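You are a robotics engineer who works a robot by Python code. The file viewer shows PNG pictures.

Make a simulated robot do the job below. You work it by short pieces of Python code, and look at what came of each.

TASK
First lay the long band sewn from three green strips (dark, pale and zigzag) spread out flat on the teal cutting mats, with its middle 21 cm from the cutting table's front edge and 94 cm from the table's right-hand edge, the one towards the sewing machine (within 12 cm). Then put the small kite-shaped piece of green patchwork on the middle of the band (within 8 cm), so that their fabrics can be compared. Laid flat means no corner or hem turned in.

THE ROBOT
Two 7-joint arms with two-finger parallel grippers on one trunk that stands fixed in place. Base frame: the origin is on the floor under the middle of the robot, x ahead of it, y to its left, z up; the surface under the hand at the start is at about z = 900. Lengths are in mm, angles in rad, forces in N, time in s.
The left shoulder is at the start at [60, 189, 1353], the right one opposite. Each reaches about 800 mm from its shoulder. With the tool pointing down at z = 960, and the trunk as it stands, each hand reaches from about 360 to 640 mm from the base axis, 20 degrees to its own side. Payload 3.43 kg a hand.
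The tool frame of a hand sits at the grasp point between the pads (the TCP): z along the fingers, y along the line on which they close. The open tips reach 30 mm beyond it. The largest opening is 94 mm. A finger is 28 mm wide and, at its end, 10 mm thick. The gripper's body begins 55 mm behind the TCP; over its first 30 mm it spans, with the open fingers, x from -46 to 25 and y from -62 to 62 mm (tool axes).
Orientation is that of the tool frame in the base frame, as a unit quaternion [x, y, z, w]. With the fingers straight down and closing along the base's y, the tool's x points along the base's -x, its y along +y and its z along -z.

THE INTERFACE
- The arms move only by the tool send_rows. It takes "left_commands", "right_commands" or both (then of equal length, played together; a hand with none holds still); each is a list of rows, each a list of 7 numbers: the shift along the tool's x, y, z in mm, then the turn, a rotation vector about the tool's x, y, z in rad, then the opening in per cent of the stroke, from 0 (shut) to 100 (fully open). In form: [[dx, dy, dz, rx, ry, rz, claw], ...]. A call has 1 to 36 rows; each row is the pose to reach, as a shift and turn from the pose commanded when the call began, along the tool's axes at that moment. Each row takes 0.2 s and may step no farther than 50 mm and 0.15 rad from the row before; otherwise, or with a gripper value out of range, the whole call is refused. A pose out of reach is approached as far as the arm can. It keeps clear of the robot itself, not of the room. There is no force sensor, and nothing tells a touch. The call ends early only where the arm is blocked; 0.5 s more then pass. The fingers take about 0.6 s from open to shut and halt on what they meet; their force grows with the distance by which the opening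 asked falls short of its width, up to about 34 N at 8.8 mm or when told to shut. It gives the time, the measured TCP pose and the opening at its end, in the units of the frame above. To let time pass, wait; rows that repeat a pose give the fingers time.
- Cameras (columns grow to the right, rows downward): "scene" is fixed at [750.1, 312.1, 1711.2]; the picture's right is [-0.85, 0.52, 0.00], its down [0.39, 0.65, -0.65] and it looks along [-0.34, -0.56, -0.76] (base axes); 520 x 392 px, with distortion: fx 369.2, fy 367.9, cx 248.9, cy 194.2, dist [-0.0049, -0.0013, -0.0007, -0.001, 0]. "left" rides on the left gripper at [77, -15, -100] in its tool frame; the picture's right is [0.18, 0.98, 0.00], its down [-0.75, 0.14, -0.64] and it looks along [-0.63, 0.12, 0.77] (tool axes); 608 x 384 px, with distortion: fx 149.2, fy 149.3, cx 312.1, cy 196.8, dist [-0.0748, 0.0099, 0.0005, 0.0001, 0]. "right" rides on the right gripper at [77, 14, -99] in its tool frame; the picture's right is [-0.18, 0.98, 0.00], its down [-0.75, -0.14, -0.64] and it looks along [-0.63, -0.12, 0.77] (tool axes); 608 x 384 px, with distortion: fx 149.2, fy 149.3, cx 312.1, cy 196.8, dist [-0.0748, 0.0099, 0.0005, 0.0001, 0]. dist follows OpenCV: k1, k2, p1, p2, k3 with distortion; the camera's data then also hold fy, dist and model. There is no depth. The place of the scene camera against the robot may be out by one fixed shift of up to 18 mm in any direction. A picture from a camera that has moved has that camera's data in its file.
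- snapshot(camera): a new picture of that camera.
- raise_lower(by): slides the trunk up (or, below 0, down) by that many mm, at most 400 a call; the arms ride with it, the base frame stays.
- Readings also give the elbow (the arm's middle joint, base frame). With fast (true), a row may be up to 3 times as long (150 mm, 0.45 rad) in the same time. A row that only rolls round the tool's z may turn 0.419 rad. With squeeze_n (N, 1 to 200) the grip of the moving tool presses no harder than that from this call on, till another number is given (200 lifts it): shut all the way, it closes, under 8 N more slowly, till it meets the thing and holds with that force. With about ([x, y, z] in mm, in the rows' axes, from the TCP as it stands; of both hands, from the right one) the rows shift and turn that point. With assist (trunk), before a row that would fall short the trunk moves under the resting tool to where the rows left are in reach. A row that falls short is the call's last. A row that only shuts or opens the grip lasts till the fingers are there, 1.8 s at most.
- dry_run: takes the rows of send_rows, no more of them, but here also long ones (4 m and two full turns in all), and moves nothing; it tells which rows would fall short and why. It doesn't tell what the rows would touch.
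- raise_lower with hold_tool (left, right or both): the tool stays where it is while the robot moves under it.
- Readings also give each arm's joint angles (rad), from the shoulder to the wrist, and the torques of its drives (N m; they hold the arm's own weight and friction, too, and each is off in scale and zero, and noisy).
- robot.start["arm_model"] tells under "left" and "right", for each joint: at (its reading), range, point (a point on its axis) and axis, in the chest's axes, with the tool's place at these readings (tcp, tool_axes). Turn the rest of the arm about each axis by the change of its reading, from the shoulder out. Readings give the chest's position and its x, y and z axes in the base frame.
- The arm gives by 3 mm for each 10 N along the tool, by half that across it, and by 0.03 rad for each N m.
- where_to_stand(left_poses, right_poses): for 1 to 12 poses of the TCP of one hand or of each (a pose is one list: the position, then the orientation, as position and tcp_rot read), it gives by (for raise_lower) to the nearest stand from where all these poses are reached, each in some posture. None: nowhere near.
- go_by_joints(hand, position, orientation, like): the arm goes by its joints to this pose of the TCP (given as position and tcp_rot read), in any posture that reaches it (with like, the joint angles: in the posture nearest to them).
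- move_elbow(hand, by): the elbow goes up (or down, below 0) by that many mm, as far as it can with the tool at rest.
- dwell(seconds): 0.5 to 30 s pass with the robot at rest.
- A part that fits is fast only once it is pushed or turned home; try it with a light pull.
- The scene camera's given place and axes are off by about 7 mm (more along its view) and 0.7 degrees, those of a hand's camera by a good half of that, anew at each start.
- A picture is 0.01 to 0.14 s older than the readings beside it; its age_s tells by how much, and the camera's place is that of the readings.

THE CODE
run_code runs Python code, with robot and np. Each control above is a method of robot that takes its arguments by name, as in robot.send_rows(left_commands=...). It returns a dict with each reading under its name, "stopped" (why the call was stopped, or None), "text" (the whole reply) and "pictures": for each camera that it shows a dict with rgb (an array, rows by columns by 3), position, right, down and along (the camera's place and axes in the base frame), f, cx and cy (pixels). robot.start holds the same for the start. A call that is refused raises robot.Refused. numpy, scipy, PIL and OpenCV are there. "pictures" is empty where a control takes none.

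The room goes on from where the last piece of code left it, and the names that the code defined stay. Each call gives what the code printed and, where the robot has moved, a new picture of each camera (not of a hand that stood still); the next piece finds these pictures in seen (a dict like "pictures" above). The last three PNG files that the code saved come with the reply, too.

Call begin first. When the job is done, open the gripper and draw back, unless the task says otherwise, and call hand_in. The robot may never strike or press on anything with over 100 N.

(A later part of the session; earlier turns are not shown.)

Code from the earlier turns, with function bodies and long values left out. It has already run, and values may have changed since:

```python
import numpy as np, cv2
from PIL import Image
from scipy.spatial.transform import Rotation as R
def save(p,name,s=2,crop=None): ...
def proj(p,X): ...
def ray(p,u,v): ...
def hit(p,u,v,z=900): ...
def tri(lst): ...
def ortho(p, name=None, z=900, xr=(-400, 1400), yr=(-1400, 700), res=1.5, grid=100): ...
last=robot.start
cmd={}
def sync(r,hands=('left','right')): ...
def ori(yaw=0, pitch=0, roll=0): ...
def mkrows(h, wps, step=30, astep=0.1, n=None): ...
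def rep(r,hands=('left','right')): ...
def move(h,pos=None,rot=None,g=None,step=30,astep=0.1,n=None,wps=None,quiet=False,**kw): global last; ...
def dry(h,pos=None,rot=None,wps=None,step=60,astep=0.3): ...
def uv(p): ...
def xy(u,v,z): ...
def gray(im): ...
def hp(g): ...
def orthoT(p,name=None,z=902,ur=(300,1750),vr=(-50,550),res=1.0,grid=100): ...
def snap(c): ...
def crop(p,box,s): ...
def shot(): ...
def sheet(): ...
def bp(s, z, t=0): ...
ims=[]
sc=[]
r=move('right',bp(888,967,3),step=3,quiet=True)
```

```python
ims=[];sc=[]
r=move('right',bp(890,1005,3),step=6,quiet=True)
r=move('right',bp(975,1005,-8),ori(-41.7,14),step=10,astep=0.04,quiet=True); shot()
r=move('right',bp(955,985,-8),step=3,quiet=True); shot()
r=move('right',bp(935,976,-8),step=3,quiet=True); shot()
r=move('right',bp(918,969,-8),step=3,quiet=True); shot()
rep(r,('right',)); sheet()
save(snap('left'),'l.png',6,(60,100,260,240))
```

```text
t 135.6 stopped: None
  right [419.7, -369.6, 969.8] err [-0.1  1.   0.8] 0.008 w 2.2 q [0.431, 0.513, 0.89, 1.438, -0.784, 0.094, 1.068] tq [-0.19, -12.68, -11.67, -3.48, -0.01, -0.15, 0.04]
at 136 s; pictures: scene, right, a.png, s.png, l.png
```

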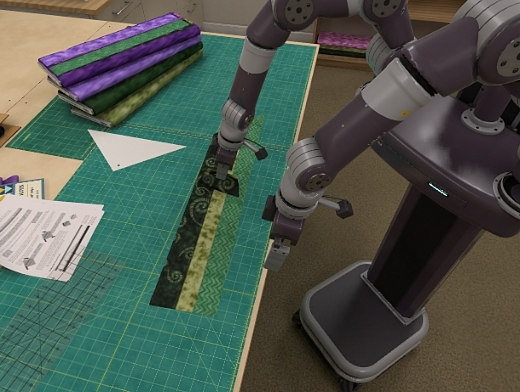

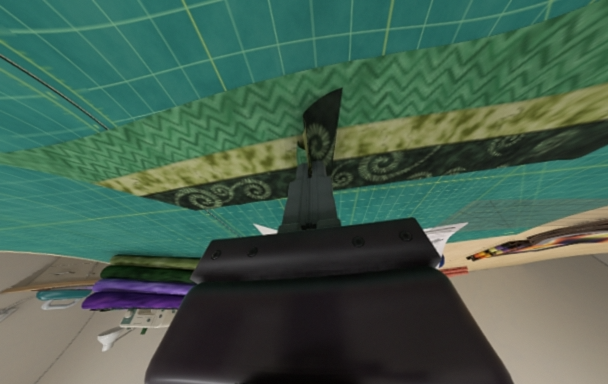

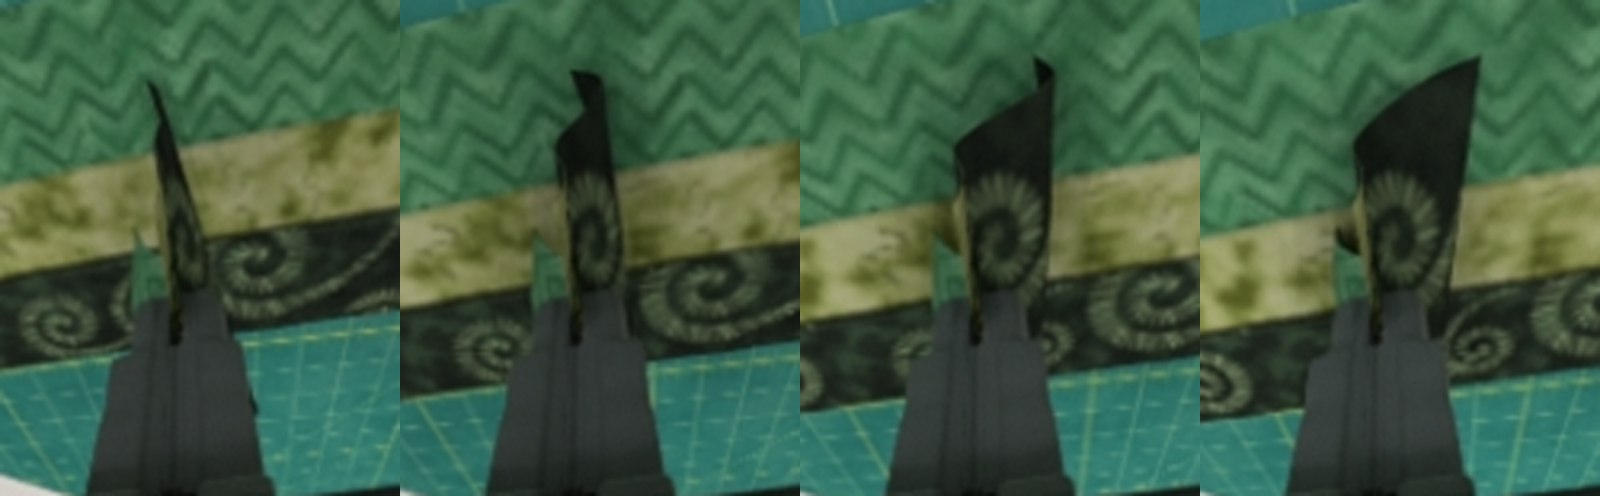

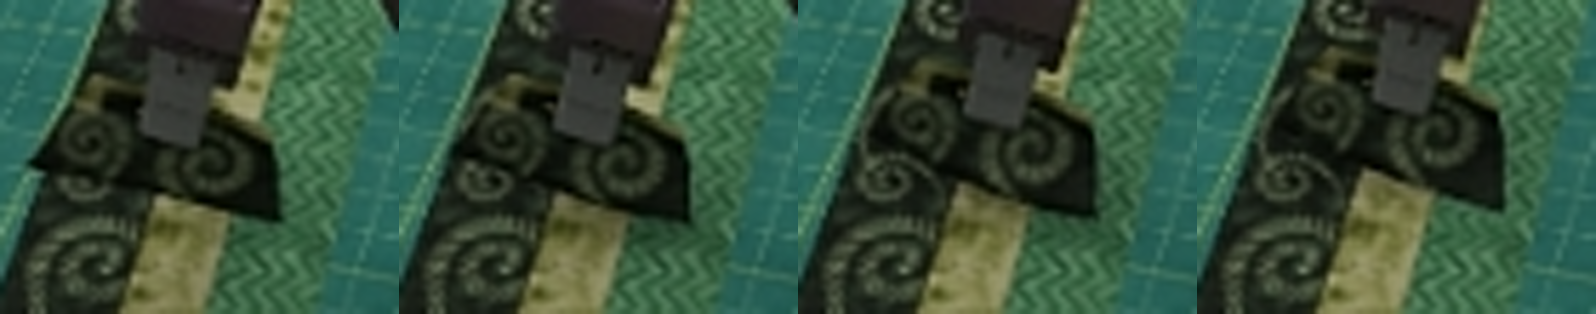

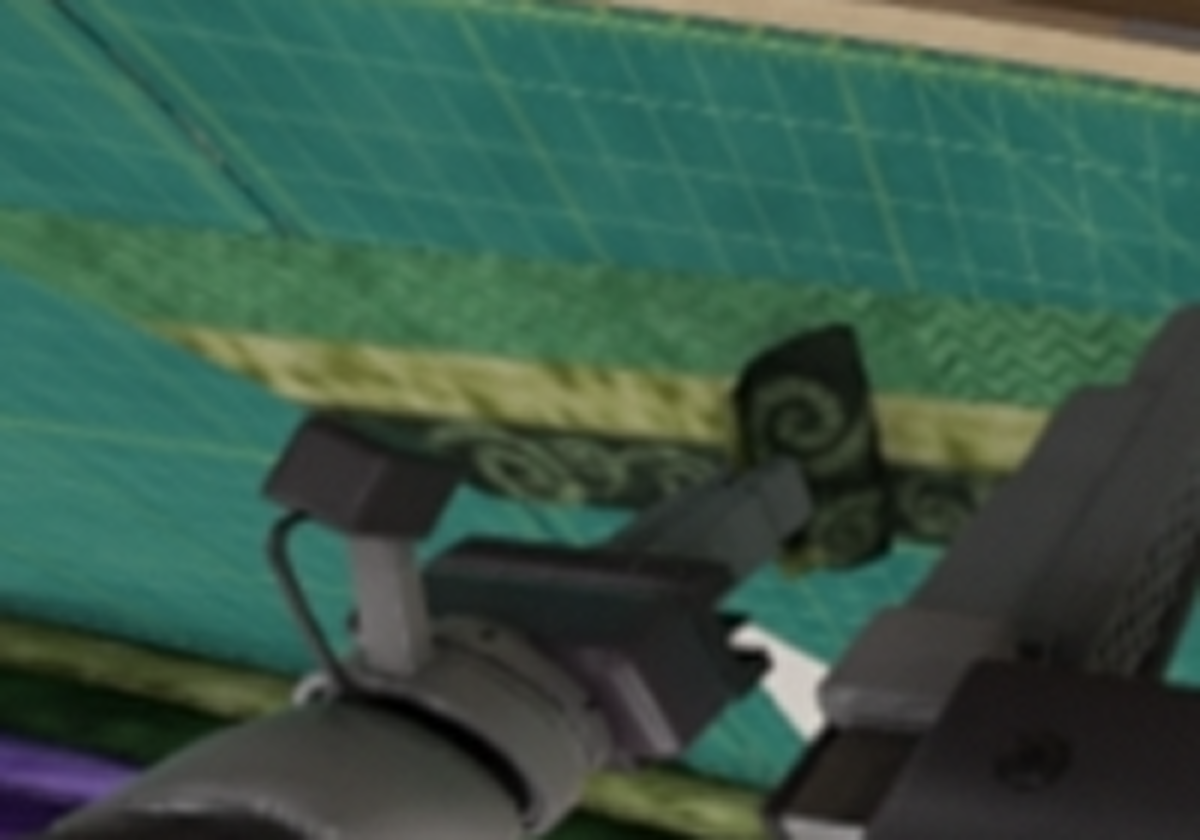

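```python
ims=[];sc=[]
r=move('right',bp(926,969,-8),step=3,quiet=True); shot()
r=move('right',bp(935,966,-8),step=3,quiet=True); shot()
r=move('right',bp(943,962,-8),step=3,quiet=True); shot()
rep(r,('right',)); sheet()
save(snap('left'),'l.png',6,(60,100,260,240))
```

```text
t 139.1 stopped: None
  right [437.2, -351.4, 961.6] err [ 0.7  0.5 -0.4] 0.006 w 2.2 q [0.365, 0.546, 0.894, 1.388, -0.757, 0.119, 1.103] tq [0.32, -12.93, -11.73, -3.21, 0.0, -0.3, 0.01]
at 139 s; pictures: scene, right, a.png, s.png, l.png
```

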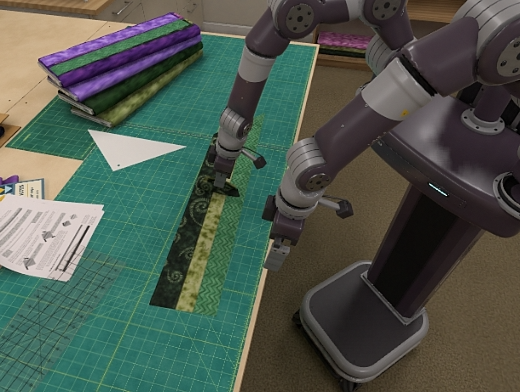

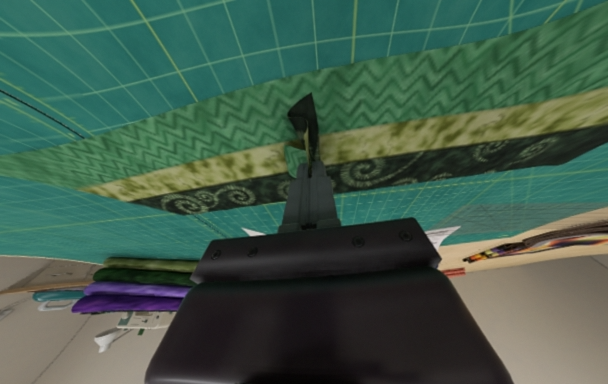

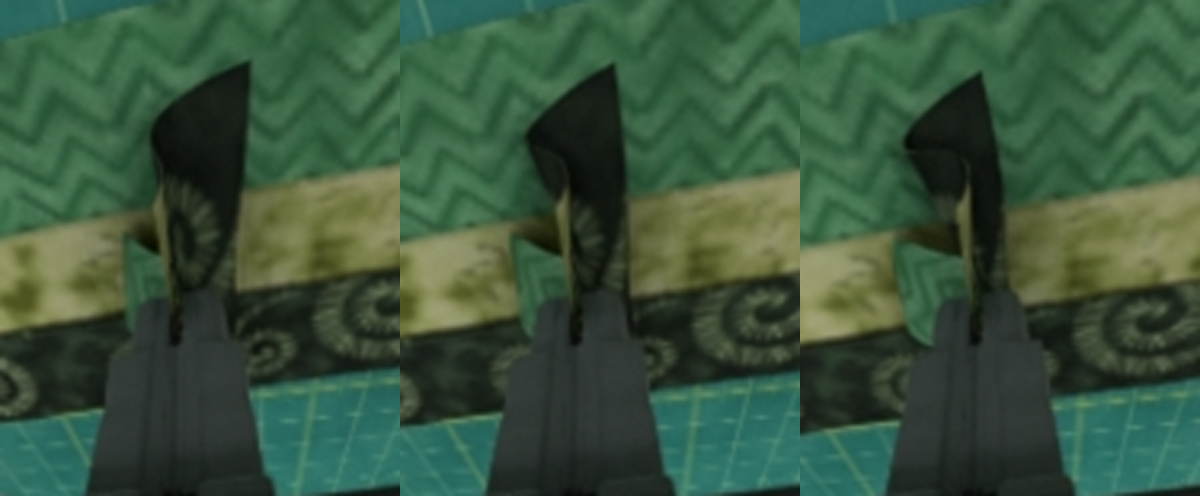

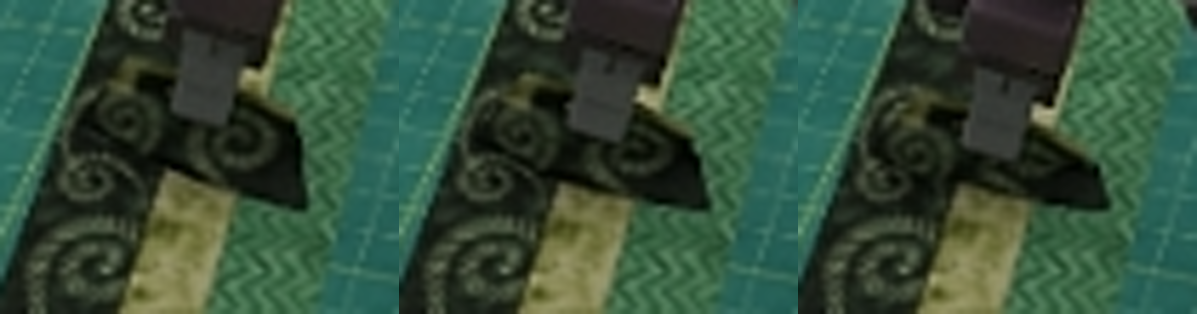

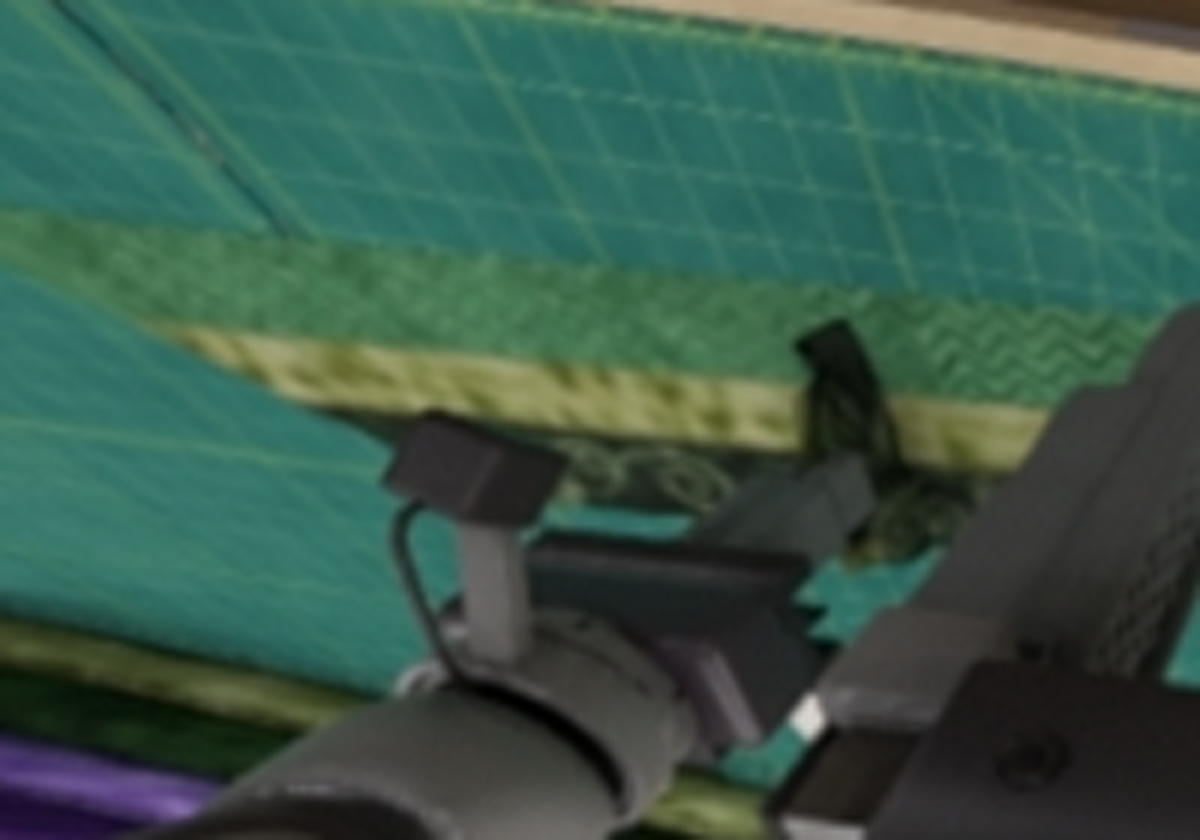

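```python
r=move('right',bp(935,1010,-8),step=5,quiet=True)
r=move('right',bp(938,1080,0),ori(-41.7,0),step=12,astep=0.05)
from scipy.optimize import least_squares
AM=robot.start['arm_model']
def fk(h,q,chest=None):
    m=AM[h]; Rm=np.eye(3); t=np.zeros(3); pts=[]
    for i in range(7):
        a=np.array(m['axis'][i]); a=a/np.linalg.norm(a); p=np.array(m['point'][i])
        pts.append(Rm@p+t)
        Ri=R.from_rotvec(a*(q[i]-m['at'][i])).as_matrix()
        t=t+Rm@(p-Ri@p); Rm=Rm@Ri
    c=np.array(last['chest position']) if chest is None else chest
    return Rm@np.array(m['tcp'])+t+c, Rm@np.array(m['tool_axes']).T, np.array(pts)+c
def ik(h,pos,rot,q0,chest=None):
    lo,hi=np.array(AM[h]['range']).T; Rt=rot.as_matrix(); q0=np.clip(q0,lo+0.06,hi-0.06)
    def f(q):
        p,Rm,_=fk(h,q,chest)
        return np.r_[(p-pos)/100,R.from_matrix(Rt.T@Rm).as_rotvec()*2,0.01*(q-q0)]
    s=least_squares(f,q0,bounds=(lo+0.05,hi-0.05),max_nfev=30)
    return s.x,np.linalg.norm(s.fun[:6])
def frame(z,y):
    z=np.array(z,float); z/=np.linalg.norm(z); y=np.array(y,float); y-=z*(y@z); y/=np.linalg.norm(y)
    return R.from_matrix(np.c_[np.cross(y,z),y,z])
def dirv(head,down): 
    h,d=np.radians([head,down]); return np.array([np.cos(h)*np.cos(d),np.sin(h)*np.cos(d),-np.sin(d)])
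print(fk('right',r['right_joint angles'])[0],r['right_position'],r['chest position'])
save(snap('right'),'a.png',4,(200,40,420,240))
```

```text
t 143.2 stopped: None
  right [438.6, -358.7, 1080.3] err [-0.2  2.6  0.3] 0.007 w 2.2 q [0.422, 0.627, 0.237, 1.709, 0.0, 0.562, 0.302] tq [-0.13, -12.68, -12.23, -4.51, 0.08, 0.06, 0.03]
[ 438.15885457 -358.63866755 1082.30317788] [438.6, -358.7, 1080.3] [2.6, -2.1, 1290.2]
at 143 s; pictures: scene, right, a.png
```

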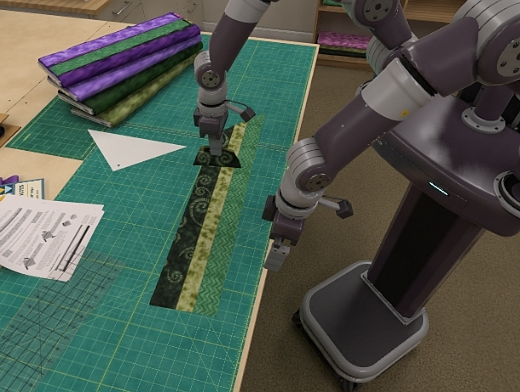

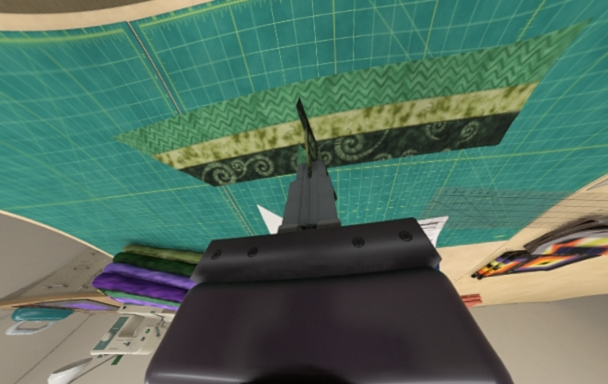

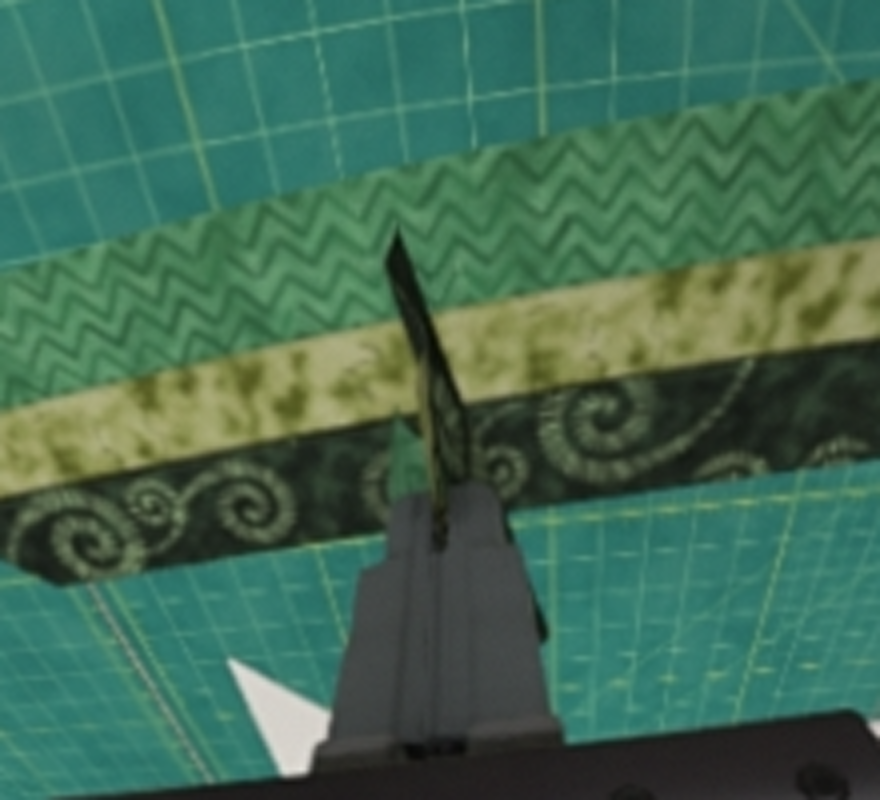

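```python
np.set_printoptions(precision=2,suppress=True,linewidth=160)
chest=np.array(last['chest position'])
for H in ([470,-260,1100],[420,-300,1100],[520,-220,1100]):
  H=np.array(H,float)
  for hr,dn in ((60,10),(45,10),(75,20)):
    zr=dirv(hr,dn); Rr_=frame(zr,[0,0,-1])
    best=[]
    for q0 in ([0.9,0.8,0.4,1.5,1.5,-1.6,0],[0.9,0.8,0.4,1.5,-1.5,-1.6,0]):
        q,e=ik('right',H-55*zr,Rr_,np.array(q0),chest); best.append((round(e,3),q))
    best.sort(key=lambda a:a[0]); print(H,hr,dn,'R',best[0])
  for hl in (-80,-100,-120):
    for ysg in (1,-1):
        zl=dirv(hl,0); Rl=frame(zl,[0,0,ysg]); best=[]
        for q0 in ([-0.5,0.8,0.4,1.2,1.2,-1.2,0],[-0.5,0.8,0.4,1.2,-1.2,-1.2,0]):
            q,e=ik('left',H-15*zl,Rl,np.array(q0),chest); best.append((round(e,3),q))
        best.sort(key=lambda a:a[0]); print(H,hl,ysg,'L',best[0])
```

```text
[ 470. -260. 1100.] 60 10 R (np.float64(0.0), array([ 0.81,  0.83,  0.59,  1.37, -1.89, -1.5 , -1.23]))
[ 470. -260. 1100.] 45 10 R (np.float64(0.0), array([ 0.84,  0.66,  0.76,  1.56, -1.65, -1.41, -1.4 ]))
[ 470. -260. 1100.] 75 20 R (np.float64(0.0), array([ 0.73,  0.89,  0.43,  1.25, -2.14, -1.51, -1.06]))
[ 470. -260. 1100.] -80 1 L (np.float64(0.0), array([-0.56,  1.03,  0.57,  1.11, -0.88, -1.29, -1.25]))
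[ 470. -260. 1100.] -80 -1 L (np.float64(0.0), array([-0.56,  1.14,  0.33,  1.3 , -0.87, -1.32,  1.85]))
[ 470. -260. 1100.] -100 1 L (np.float64(0.0), array([-0.48,  1.28,  0.36,  0.83, -1.33, -1.38, -0.92]))
[ 470. -260. 1100.] -100 -1 L (np.float64(0.0), array([-0.48,  1.36,  0.14,  1.01, -1.32, -1.39,  2.18]))
[ 470. -260. 1100.] -120 1 L (np.float64(0.107), array([-0.46,  1.89, -0.21,  0.34, -1.59, -1.59, -0.45]))
[ 470. -260. 1100.] -120 -1 L (np.float64(0.106), array([-0.46,  1.89, -0.21,  0.34, -1.59, -1.59,  2.69]))
[ 420. -300. 1100.] 60 10 R (np.float64(0.0), array([ 0.96,  0.83,  0.59,  1.38, -2.04, -1.55, -1.26]))
[ 420. -300. 1100.] 45 10 R (np.float64(0.0), array([ 1.02,  0.67,  0.74,  1.55, -1.84, -1.44, -1.4 ]))
[ 420. -300. 1100.] 75 20 R (np.float64(0.0), array([ 0.87,  0.87,  0.44,  1.28, -2.26, -1.56, -1.12]))
[ 420. -300. 1100.] -80 1 L (np.float64(0.0), array([-0.7 ,  0.98,  0.61,  1.18, -0.73, -1.29, -1.33]))
[ 420. -300. 1100.] -80 -1 L (np.float64(0.0), array([-0.7 ,  1.09,  0.38,  1.35, -0.72, -1.33,  1.78]))
[ 420. -300. 1100.] -100 1 L (np.float64(0.0), array([-0.6 ,  1.18,  0.44,  0.94, -1.21, -1.34, -1.03]))
[ 420. -300. 1100.] -100 -1 L (np.float64(0.0), array([-0.6 ,  1.28,  0.2 ,  1.13, -1.2 , -1.36,  2.06]))
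[ 420. -300. 1100.] -120 1 L (np.float64(0.0), array([-0.57,  1.66,  0.04,  0.48, -1.55, -1.54, -0.6 ]))
[ 420. -300. 1100.] -120 -1 L (np.float64(0.001), array([-0.57,  1.69, -0.07,  0.58, -1.55, -1.54,  2.52]))
[ 520. -220. 1100.] 60 10 R (np.float64(0.0), array([ 0.65,  0.86,  0.57,  1.33, -1.76, -1.46, -1.19]))
[ 520. -220. 1100.] 45 10 R (np.float64(0.0), array([ 0.65,  0.69,  0.73,  1.53, -1.47, -1.37, -1.37]))
[ 520. -220. 1100.] 75 20 R (np.float64(0.0), array([ 0.59,  0.94,  0.39,  1.18, -2.04, -1.47, -0.98]))
[ 520. -220. 1100.] -80 1 L (np.float64(0.0), array([-0.43,  1.11,  0.5 ,  1.02, -1.03, -1.29, -1.14]))
[ 520. -220. 1100.] -80 -1 L (np.float64(0.0), array([-0.43,  1.22,  0.26,  1.21, -1.02, -1.32,  1.96]))
[ 520. -220. 1100.] -100 1 L (np.float64(0.0), array([-0.37,  1.44,  0.22,  0.67, -1.44, -1.43, -0.77]))
[ 520. -220. 1100.] -100 -1 L (np.float64(0.0), array([-0.37,  1.51,  0.05,  0.81, -1.43, -1.43,  2.34]))
[ 520. -220. 1100.] -120 1 L (np.float64(0.305), array([-0.36,  1.87, -0.21,  0.34, -1.63, -1.61, -0.43]))
[ 520. -220. 1100.] -120 -1 L (np.float64(0.305), array([-0.36,  1.87, -0.21,  0.34, -1.63, -1.61,  2.71]))
at 143 s; pictures: none, as the robot has not moved
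```

```python
H=np.array([420,-300,1110.])
zr=dirv(65,8); RR=frame(zr,[0,0,-1]); pr=H-55*zr
qR,e=ik('right',pr,RR,np.array([0.96,0.83,0.59,1.38,-2.04,-1.55,-1.26])); print(qR,e)
q0=np.array(last['right_joint angles'])
for t in np.linspace(0,1,7):
    p,Rm,pts=fk('right',q0+(qR-q0)*t); print(p,Rm[:,2],p+Rm@[77,14,-99],pts[5])
r=robot.go_by_joints(hand='right',position=[float(a) for a in pr],orientation=[float(a) for a in RR.as_quat()],like=[float(a) for a in qR]); last=r
print(r['text']); sync(r,('right',))
robot.dwell(seconds=1)
save(snap('right'),'a.png',4,(200,40,420,240))
save(snap('scene'),'s.png',6,(150,80,310,220))
```

```text
[ 0.94  0.89  0.54  1.31 -2.09 -1.64 -1.21] 1.4656753742234453e-05
[ 438.16 -358.64 1082.3 ] [ 0.01 -0.   -1.  ] [ 389.11 -296.77 1180.75] [ 436.88 -357.79 1287.3 ]
[ 482.49 -439.97 1073.42] [ 0.27 -0.23 -0.93] [ 387.37 -389.39 1139.14] [ 426.47 -392.87 1264.91]
[ 525.74 -477.18 1079.43] [ 0.56 -0.25 -0.79] [ 405.69 -470.28 1117.75] [ 411.43 -426.49 1241.89]
[ 549.56 -469.27 1087.7 ] [ 0.77 -0.05 -0.64] [ 435.89 -519.22 1110.27] [ 391.99 -457.95 1218.36]
[ 537.74 -429.99 1093.59] [ 0.83  0.28 -0.49] [ 459.8  -528.05 1108.96] [ 368.5  -486.63 1194.46]
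[ 484.13 -382.16 1101.  ] [ 0.7   0.63 -0.34] [ 458.65 -505.39 1110.62] [ 341.38 -511.92 1170.35]
[ 396.98 -349.36 1117.65] [ 0.42  0.9  -0.14] [ 424.51 -472.52 1117.57] [ 311.16 -533.34 1146.15]
Traceback (most recent call last):
  File "code35", line 8, in <module>
    r=robot.go_by_joints(hand='right',position=[float(a) for a in pr],orientation=[float(a) for a in RR.as_quat()],like=[float(a) for a in qR]); last=r
Refused: it found no way there; nothing moved
at 143 s; pictures: scene
```

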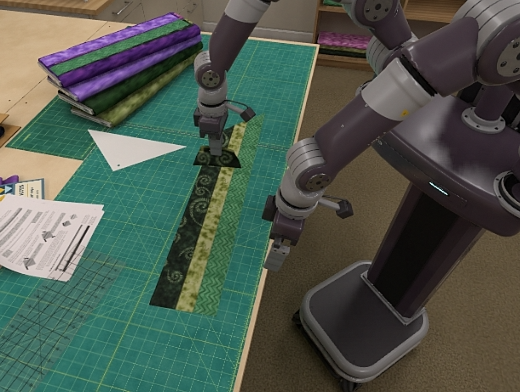

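```python
def jpath(h,qs,n=8):
    w=[]; q0=np.array(last[h+'_joint angles'])
    for q in qs:
        q=np.array(q)
        for t in np.linspace(0,1,n+1)[1:]:
            p,Rm,_=fk(h,q0+(q-q0)*t); w.append((p,R.from_matrix(Rm),None))
        q0=q
    return w
w=jpath('right',[qR],12)
dry('right',wps=w,step=200,astep=1)
print(robot.where_to_stand(right_poses=[[float(a) for a in list(pr)+list(RR.as_quat())]])['text'])
for hr,dn in ((65,25),(45,10),(30,10),(45,25)):
    z_=dirv(hr,dn); R_=frame(z_,[0,0,-1]); q,e=ik('right',H-55*z_,R_,qR); print(hr,dn,q)
    dry('right',wps=jpath('right',[q],12),step=200,astep=1)
```

```text
right hand would fall short: row 11, 12 (row 11: joint 6 at its end (1 is at the shoulder); short by 21.0 mm and 2.915 rad; another posture of the arm reaches the last pose; with assist the robot looks for a place from which the rows are in reach)
by: 0.0
65 25 [ 0.9   0.65  0.55  1.45 -2.17 -1.39 -1.13]
right hand would fall short: row 11, 12 (row 11: the arm can't take that pose from this posture; short by 29.0 mm and 4.119 rad; another posture of the arm reaches the last pose; with assist the robot looks for a place from which the rows are in reach)
45 10 [ 1.02  0.66  0.7   1.6  -1.84 -1.44 -1.4 ]
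every row is in reach
30 10 [ 1.05  0.55  0.82  1.8  -1.57 -1.4  -1.59]
every row is in reach
45 25 [ 0.97  0.46  0.67  1.73 -1.87 -1.2  -1.27]
every row is in reach
at 143 s; pictures: scene
```

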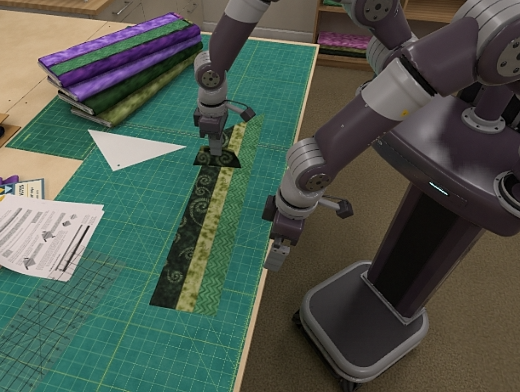

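```python
q1=np.array([0.55,0.25,0.65,1.9,0,-0.65,0.2])
p1,R1,_=fk('right',q1); print(p1,uv(p1),R1[:,2])
w=jpath('right',[q1],6)
for a in w: print(a[0],uv(a[0]))
dry('right',wps=w,step=200,astep=1)
```

```text
[ 470.98 -440.46 1161.24] [904.8 264.8] [ 0.71 -0.44 -0.55]
[ 450.41 -374.19 1083.57] [937.1 203.4]
[ 460.81 -389.66 1090.04] [933.5 221.7]
[ 468.64 -404.55 1101.48] [928.5 237.7]
[ 473.27 -418.35 1117.52] [922.  250.8]
[ 474.19 -430.49 1137.65] [914.1 260. ]
[ 470.98 -440.46 1161.24] [904.8 264.8]
every row is in reach
at 143 s; pictures: scene
```

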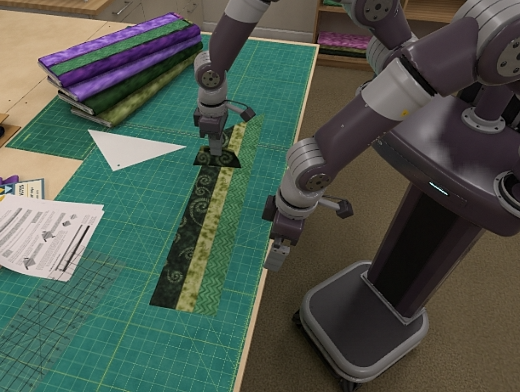

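```python
r=move('right',wps=w,step=20,astep=0.07)
zr=dirv(62,8); RR=frame(zr,[0,0,-1]); pr=H-55*zr
qR,e=ik('right',pr,RR,np.array([0.96,0.83,0.59,1.38,-2.04,-1.55,-1.26])); print(qR,e)
w=jpath('right',[qR],8)
for a in w: print(a[0],uv(a[0]))
dry('right',wps=w,step=200,astep=1)
save(snap('right'),'a.png',4,(200,40,420,240))
```

```text
t 147.6 stopped: None
  right [471.0, -439.3, 1161.0] err [ 0.   1.2 -0.2] 0.002 w 2.2 q [0.545, -0.304, 1.496, 1.285, 0.021, -0.33, 0.185] tq [0.0, -8.59, -15.26, -5.83, 0.13, -1.53, 0.04]
[ 0.96  0.85  0.56  1.35 -2.06 -1.61 -1.23] 7.204799014164772e-06
[ 491.51 -453.34 1177.41] [910.2 288.4]
[ 511.71 -455.51 1185.36] [922.9 304.2]
[ 525.33 -446.06 1185.  ] [939.2 307.2]
[ 527.99 -427.96 1176.78] [953.9 296.2]
[ 516.54 -404.98 1162.78] [962.1 271.9]
[ 489.63 -381.34 1146.1 ] [959.7 236.2]
[ 448.   -361.18 1130.1 ] [944.6 192.5]
[ 394.43 -348.09 1117.65] [915.9 145.3]
every row is in reach
at 148 s; pictures: scene, right, a.png
```

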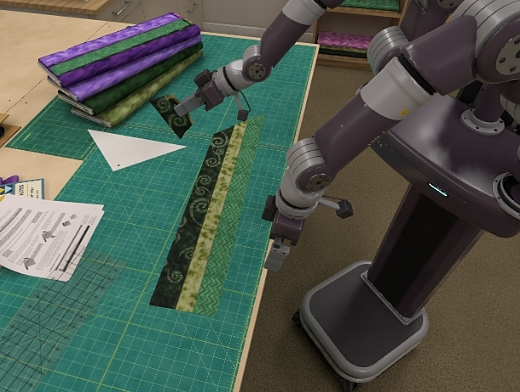

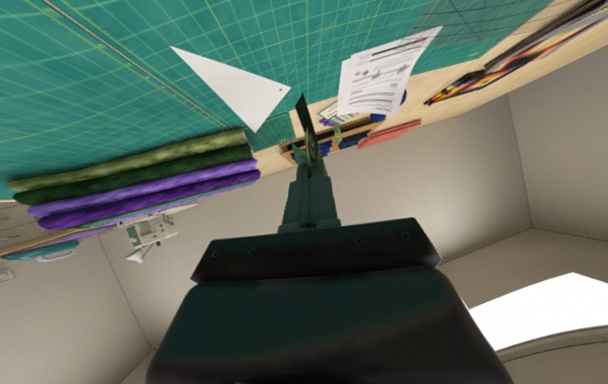

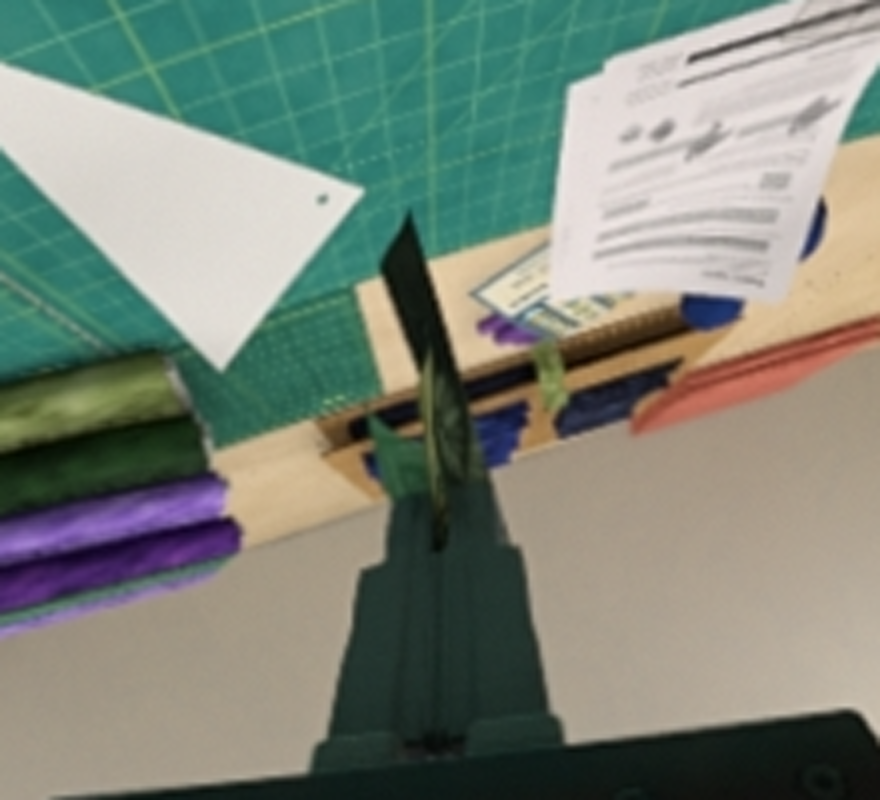

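```python
r=move('right',wps=w,step=20,astep=0.085)
robot.dwell(seconds=1)
HR=snap('right')
save(HR,'a.png',4,(200,40,420,240))
save(snap('scene'),'s.png',6,(170,80,330,220))
save(snap('left'),'l.png',3)
```

```text
Traceback (most recent call last):
  File "code39", line 2, in <module>
    r=move('right',wps=w,step=20,astep=0.085)
  File "code3", line 35, in move
    r=robot.send_rows(**{h+'_commands':rows},**kw); last=r
Refused: the rows must be a list of 1 to 36 entries
at 148 s; pictures: none, as the robot has not moved
```

```python
r=move('right',wps=w[:4],step=20,astep=0.085)
r=move('right',wps=w[4:],step=20,astep=0.085)
robot.dwell(seconds=1)
HR=snap('right')
save(HR,'a.png',4,(200,40,420,240))
save(snap('scene'),'s.png',6,(170,80,330,220))
save(snap('left'),'l.png',2.5)
```

```text
t 152.3 stopped: None
  right [528.4, -426.1, 1178.2] err [0.4 1.9 1.4] 0.005 w 2.2 q [0.749, 0.162, 1.248, 1.136, -1.065, -0.934, -0.449] tq [0.57, -10.77, -15.16, -5.47, 0.59, -1.56, 0.01]
t 156.1 stopped: None
  right [393.4, -346.4, 1117.2] err [-1.   1.7 -0.5] 0.005 w 2.2 q [0.956, 0.592, 1.183, 0.806, -2.042, -1.689, -1.072] tq [-0.43, -13.13, -11.55, -3.43, 0.68, -1.56, 0.03]
at 157 s; pictures: scene, right, a.png, s.png, l.png
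```

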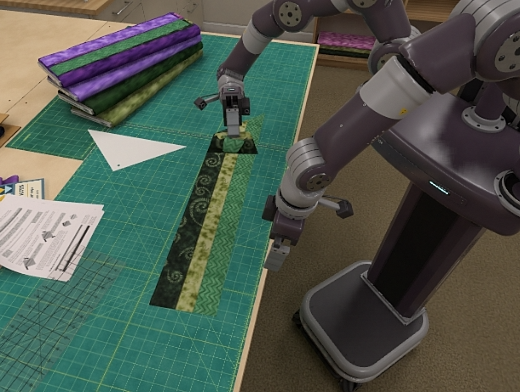

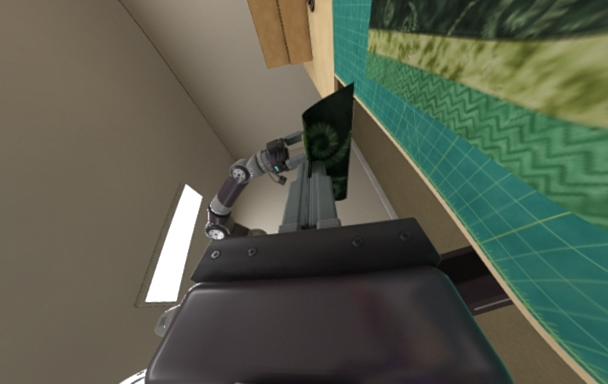

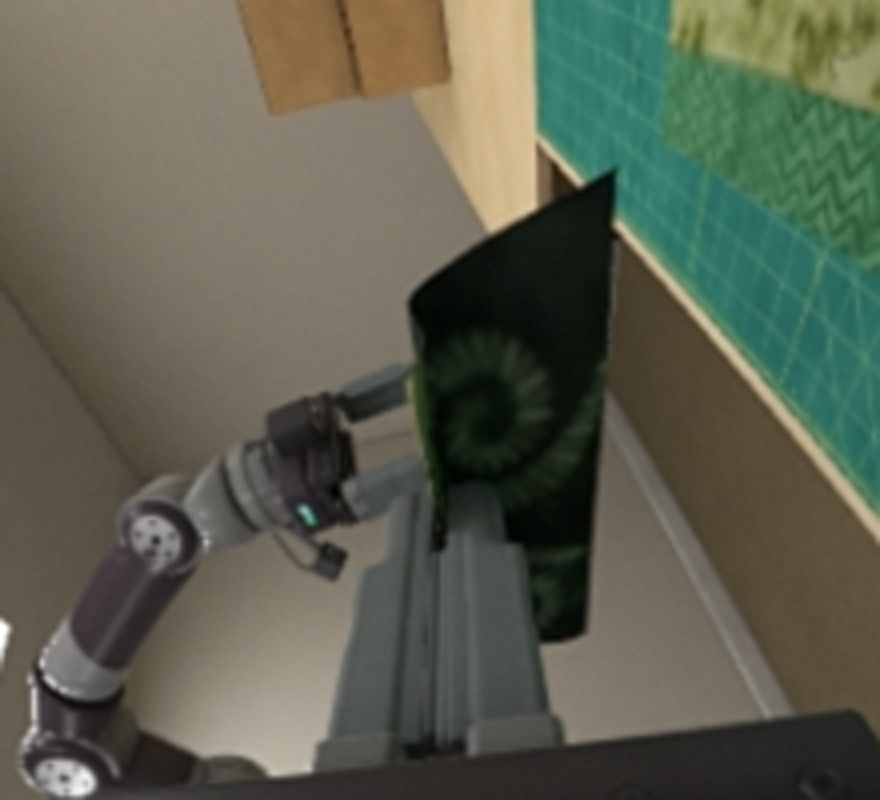

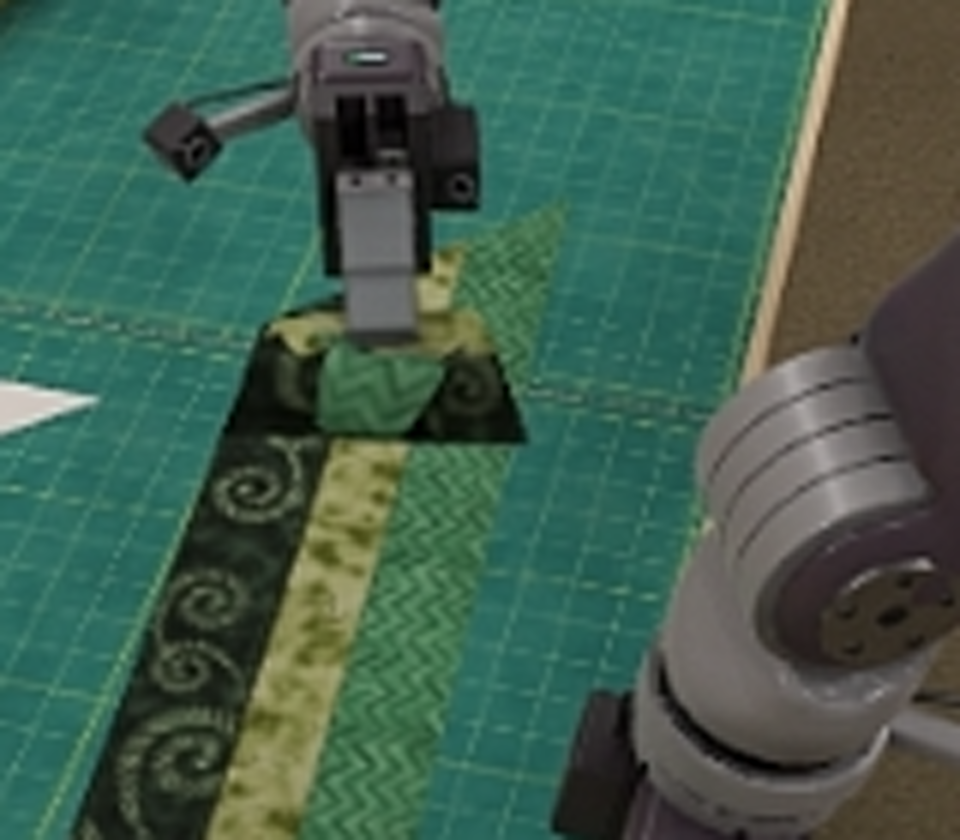

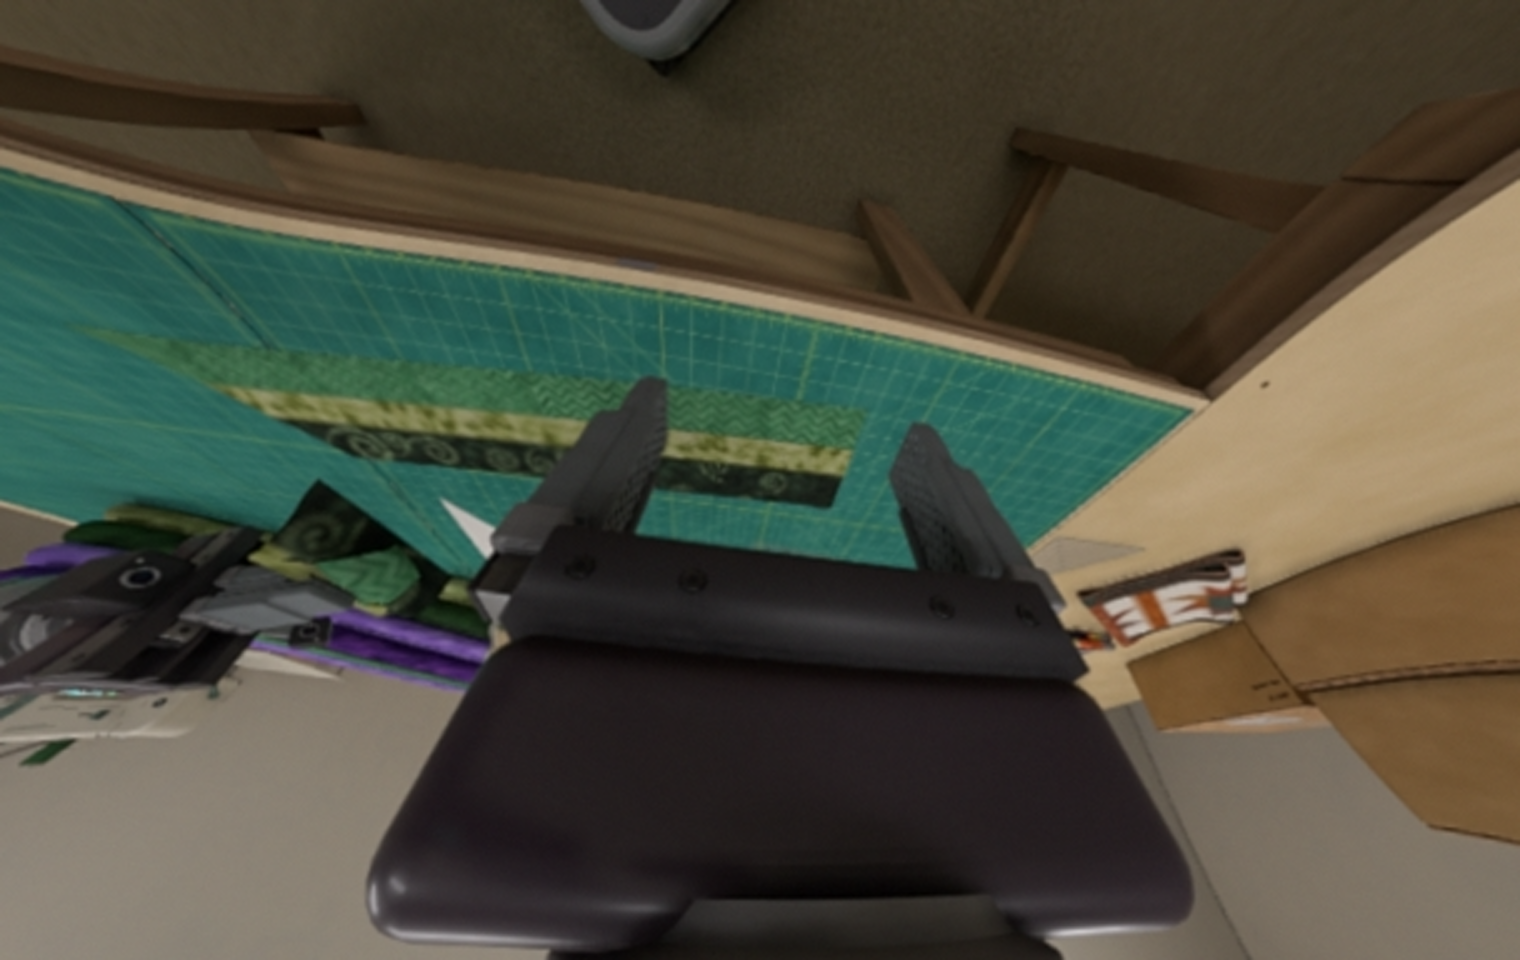

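```python
zl=dirv(-112,0); RL=frame(zl,[0,0,1])
pl=np.array([423,-281,1100.])-95*zl
qL,e=ik('left',pl,RL,np.array([-0.6,1.18,0.44,0.94,-1.21,-1.34,-1.03])); print(pl,qL,e)
print(ik('left',np.array([423,-281,1100.]),RL,qL))
q1=np.array([-0.3,0.25,0.65,1.9,0,-0.65,-0.45])
w=jpath('left',[q1],6)
for a in w: print(a[0],uv(a[0]))
dry('left',wps=w,step=200,astep=1)
print(last['left_position'],cmd['left'][0])
```

```text
[ 458.59 -192.92 1100.  ] [-0.38  1.33  0.32  0.79 -1.57 -1.57 -0.86] 6.248865116858913e-05
(array([-0.57,  1.38,  0.28,  0.74, -1.44, -1.45, -0.83]), np.float64(1.2828641720197004e-05))
[ 494.33   -7.97 1113.43] [1227.1  -24.5]
[ 506.71    3.4  1117.14] [1243.9  -23.8]
[ 515.74   14.7  1124.23] [1258.2  -25.4]
[ 521.01   25.72 1134.39] [1269.8  -29.5]
[ 522.23   36.36 1147.25] [1278.2  -36.2]
[ 519.14   46.57 1162.4 ] [1283.2  -45.6]
every row is in reach
[479.5, -20.6, 1111.4] [ 479.6  -20.6 1114.1]
at 157 s; pictures: scene
```

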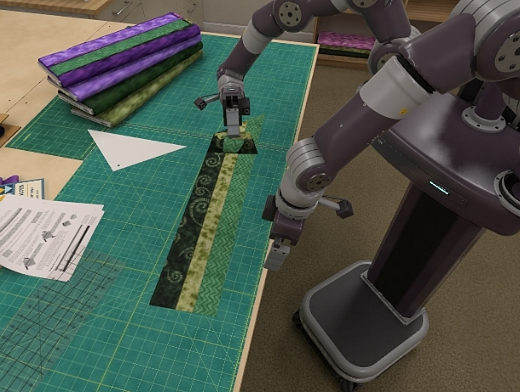

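```python
sync(last,('left',))
r=move('left',wps=w,step=25,astep=0.1)
w=jpath('left',[qL],8)
for a in w: print(a[0],uv(a[0]))
rows,_=mkrows('left',w,200,1)
d=robot.dry_run(left_commands=rows)['text']; print(d)
if 'every row is in reach' in d and r['left_joint angles'][5]<-0.2:
    r=move('left',wps=w[:4],g=None,step=25,astep=0.1)
    r=move('left',wps=w[4:],step=25,astep=0.1)
    save(snap('left'),'l.png',4,(160,30,470,260))
    save(snap('right'),'a.png',4,(200,40,420,240))
```

```text
t 160.5 stopped: None
  left [519.5, 48.8, 1162.5] err [0.4 2.2 0.1] 0.006 w 93.9 q [-0.288, 0.274, 0.389, 2.066, -0.023, -0.579, -0.442] tq [-0.26, -11.24, -7.66, -6.29, 0.01, -0.57, -0.05]
[ 561.75    4.48 1176.05] [1283.6   14.3]
[ 587.27  -43.68 1181.27] [1267.6   66.4]
[ 596.39  -90.38 1180.29] [1241.   105.9]
[ 589.89 -131.92 1171.91] [1207.   130.7]
[ 569.77 -165.   1155.51] [1169.4  139.8]
[ 538.93 -187.01 1131.2 ] [1132.   133.6]
[ 500.85 -196.3  1099.88] [1098.5  113.2]
[ 459.18 -192.32 1063.2 ] [1071.9   81. ]
every row is in reach
t 164.3 stopped: None
  left [589.8, -131.0, 1172.6] err [-0.1  0.9  0.7] 0.005 w 93.9 q [-0.328, 0.792, 0.349, 1.44, -0.805, -1.082, -0.646] tq [-0.43, -18.2, -9.1, -6.75, 0.49, -0.7, -0.1]
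t 167.1 stopped: None
  left [459.2, -190.4, 1065.1] err [0.  1.9 1.9] 0.005 w 93.9 q [-0.374, 1.337, 0.243, 0.88, -1.583, -1.578, -0.89] tq [-0.12, -19.14, -8.91, -6.58, 0.82, -0.62, -0.07]
at 167 s; pictures: scene, left, l.png, a.png
```

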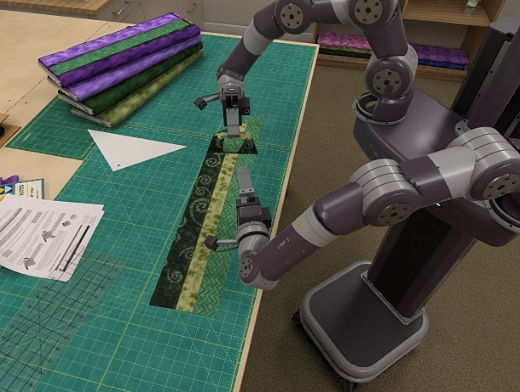

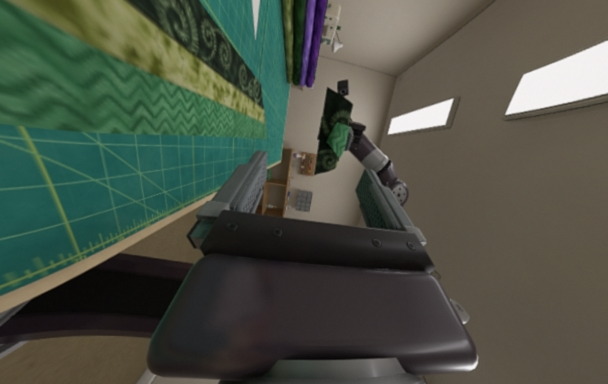

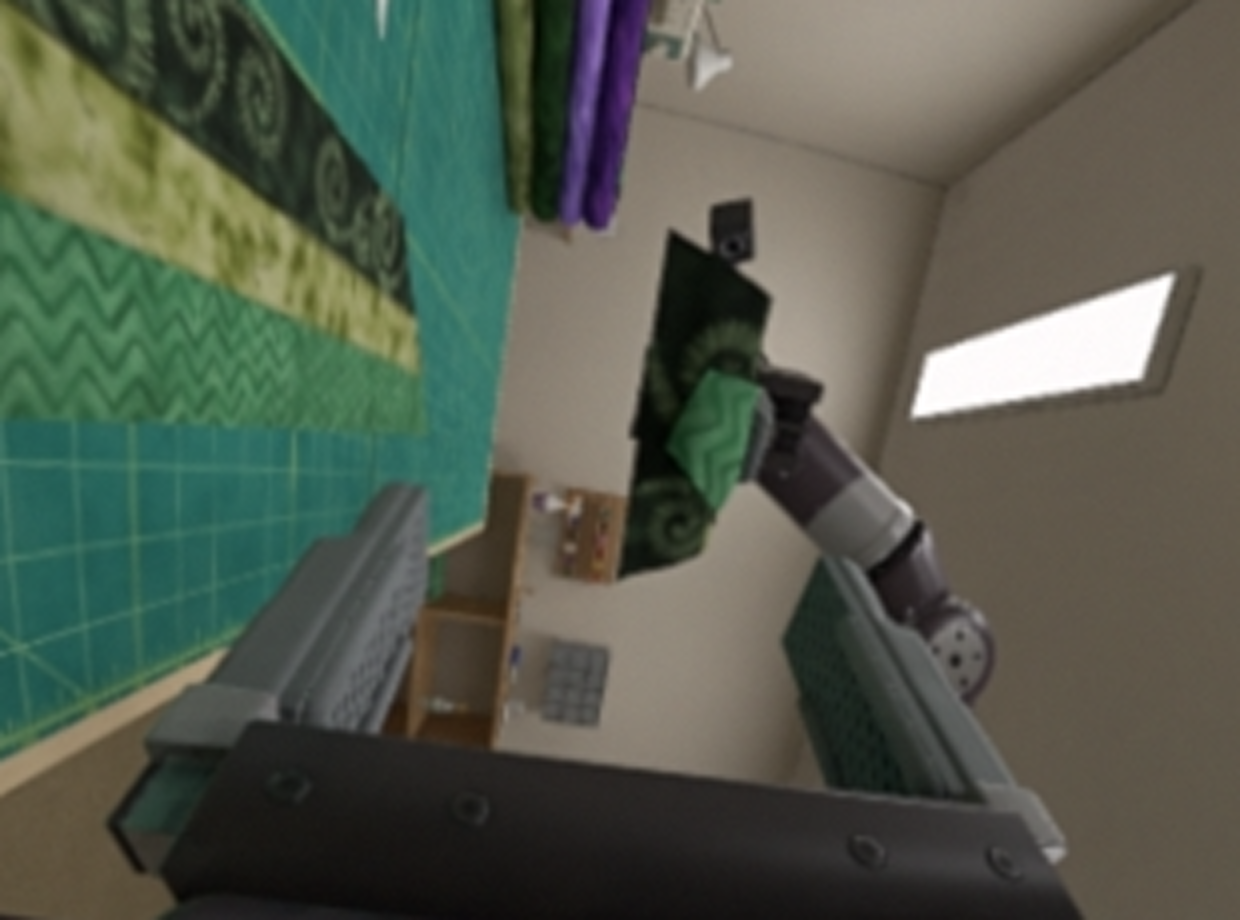

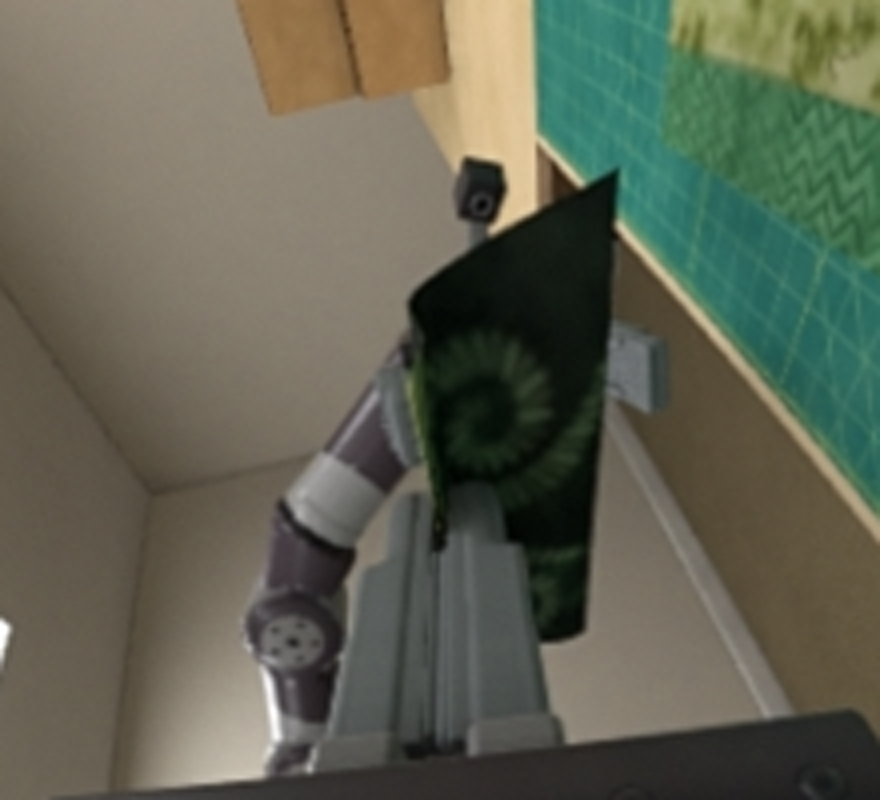

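```python
HL1=snap('left')
r=move('left',np.array([423,-281,1130.])-65*zl,RL,g=60,step=15)
HL2=snap('left'); HS=snap('scene'); HR=snap('right')
print(r['right_position'])
def zoom(p,box,s,name,pts=()):
    im=np.ascontiguousarray(crop(p,box,s))
    for x in range(box[0]//10*10+10,box[2],10):
        cv2.line(im,(int((x-box[0]+.5)*s),0),(int((x-box[0]+.5)*s),8),(255,255,0)); cv2.putText(im,str(x),(int((x-box[0])*s)-10,20),0,0.35,(255,255,0))
    for y in range(box[1]//10*10+10,box[3],10):
        cv2.line(im,(0,int((y-box[1]+.5)*s)),(8,int((y-box[1]+.5)*s)),(255,255,0)); cv2.putText(im,str(y),(10,int((y-box[1]+.5)*s)+4),0,0.35,(255,255,0))
    for X in pts:
        q=proj(p,X); cv2.drawMarker(im,(int((q[0]-box[0]+.5)*s),int((q[1]-box[1]+.5)*s)),(255,0,0),cv2.MARKER_CROSS,8,1)
    if name: Image.fromarray(im).save(name)
    return im
tipR=np.array(r['right_position'])+30*R.from_quat(r['right_tcp_rot']).apply([0,0,1])
zoom(HL1,(280,70,380,190),8,'a.png',[tipR]); zoom(HL2,(240,70,360,200),8,'b.png',[tipR]); zoom(HS,(195,115,275,175),10,'s.png',[tipR])
```

```text
t 168.5 stopped: None
  left [446.9, -218.0, 1129.5] err [-0.4  2.7 -0.5] 0.005 w 55.9 q [-0.436, 1.136, 0.272, 1.014, -1.532, -1.538, -0.853] tq [-0.27, -18.77, -8.97, -6.72, 0.91, -0.56, -0.05]
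[393.5, -346.2, 1117.5]
at 169 s; pictures: scene, left, a.png, b.png, s.png
```

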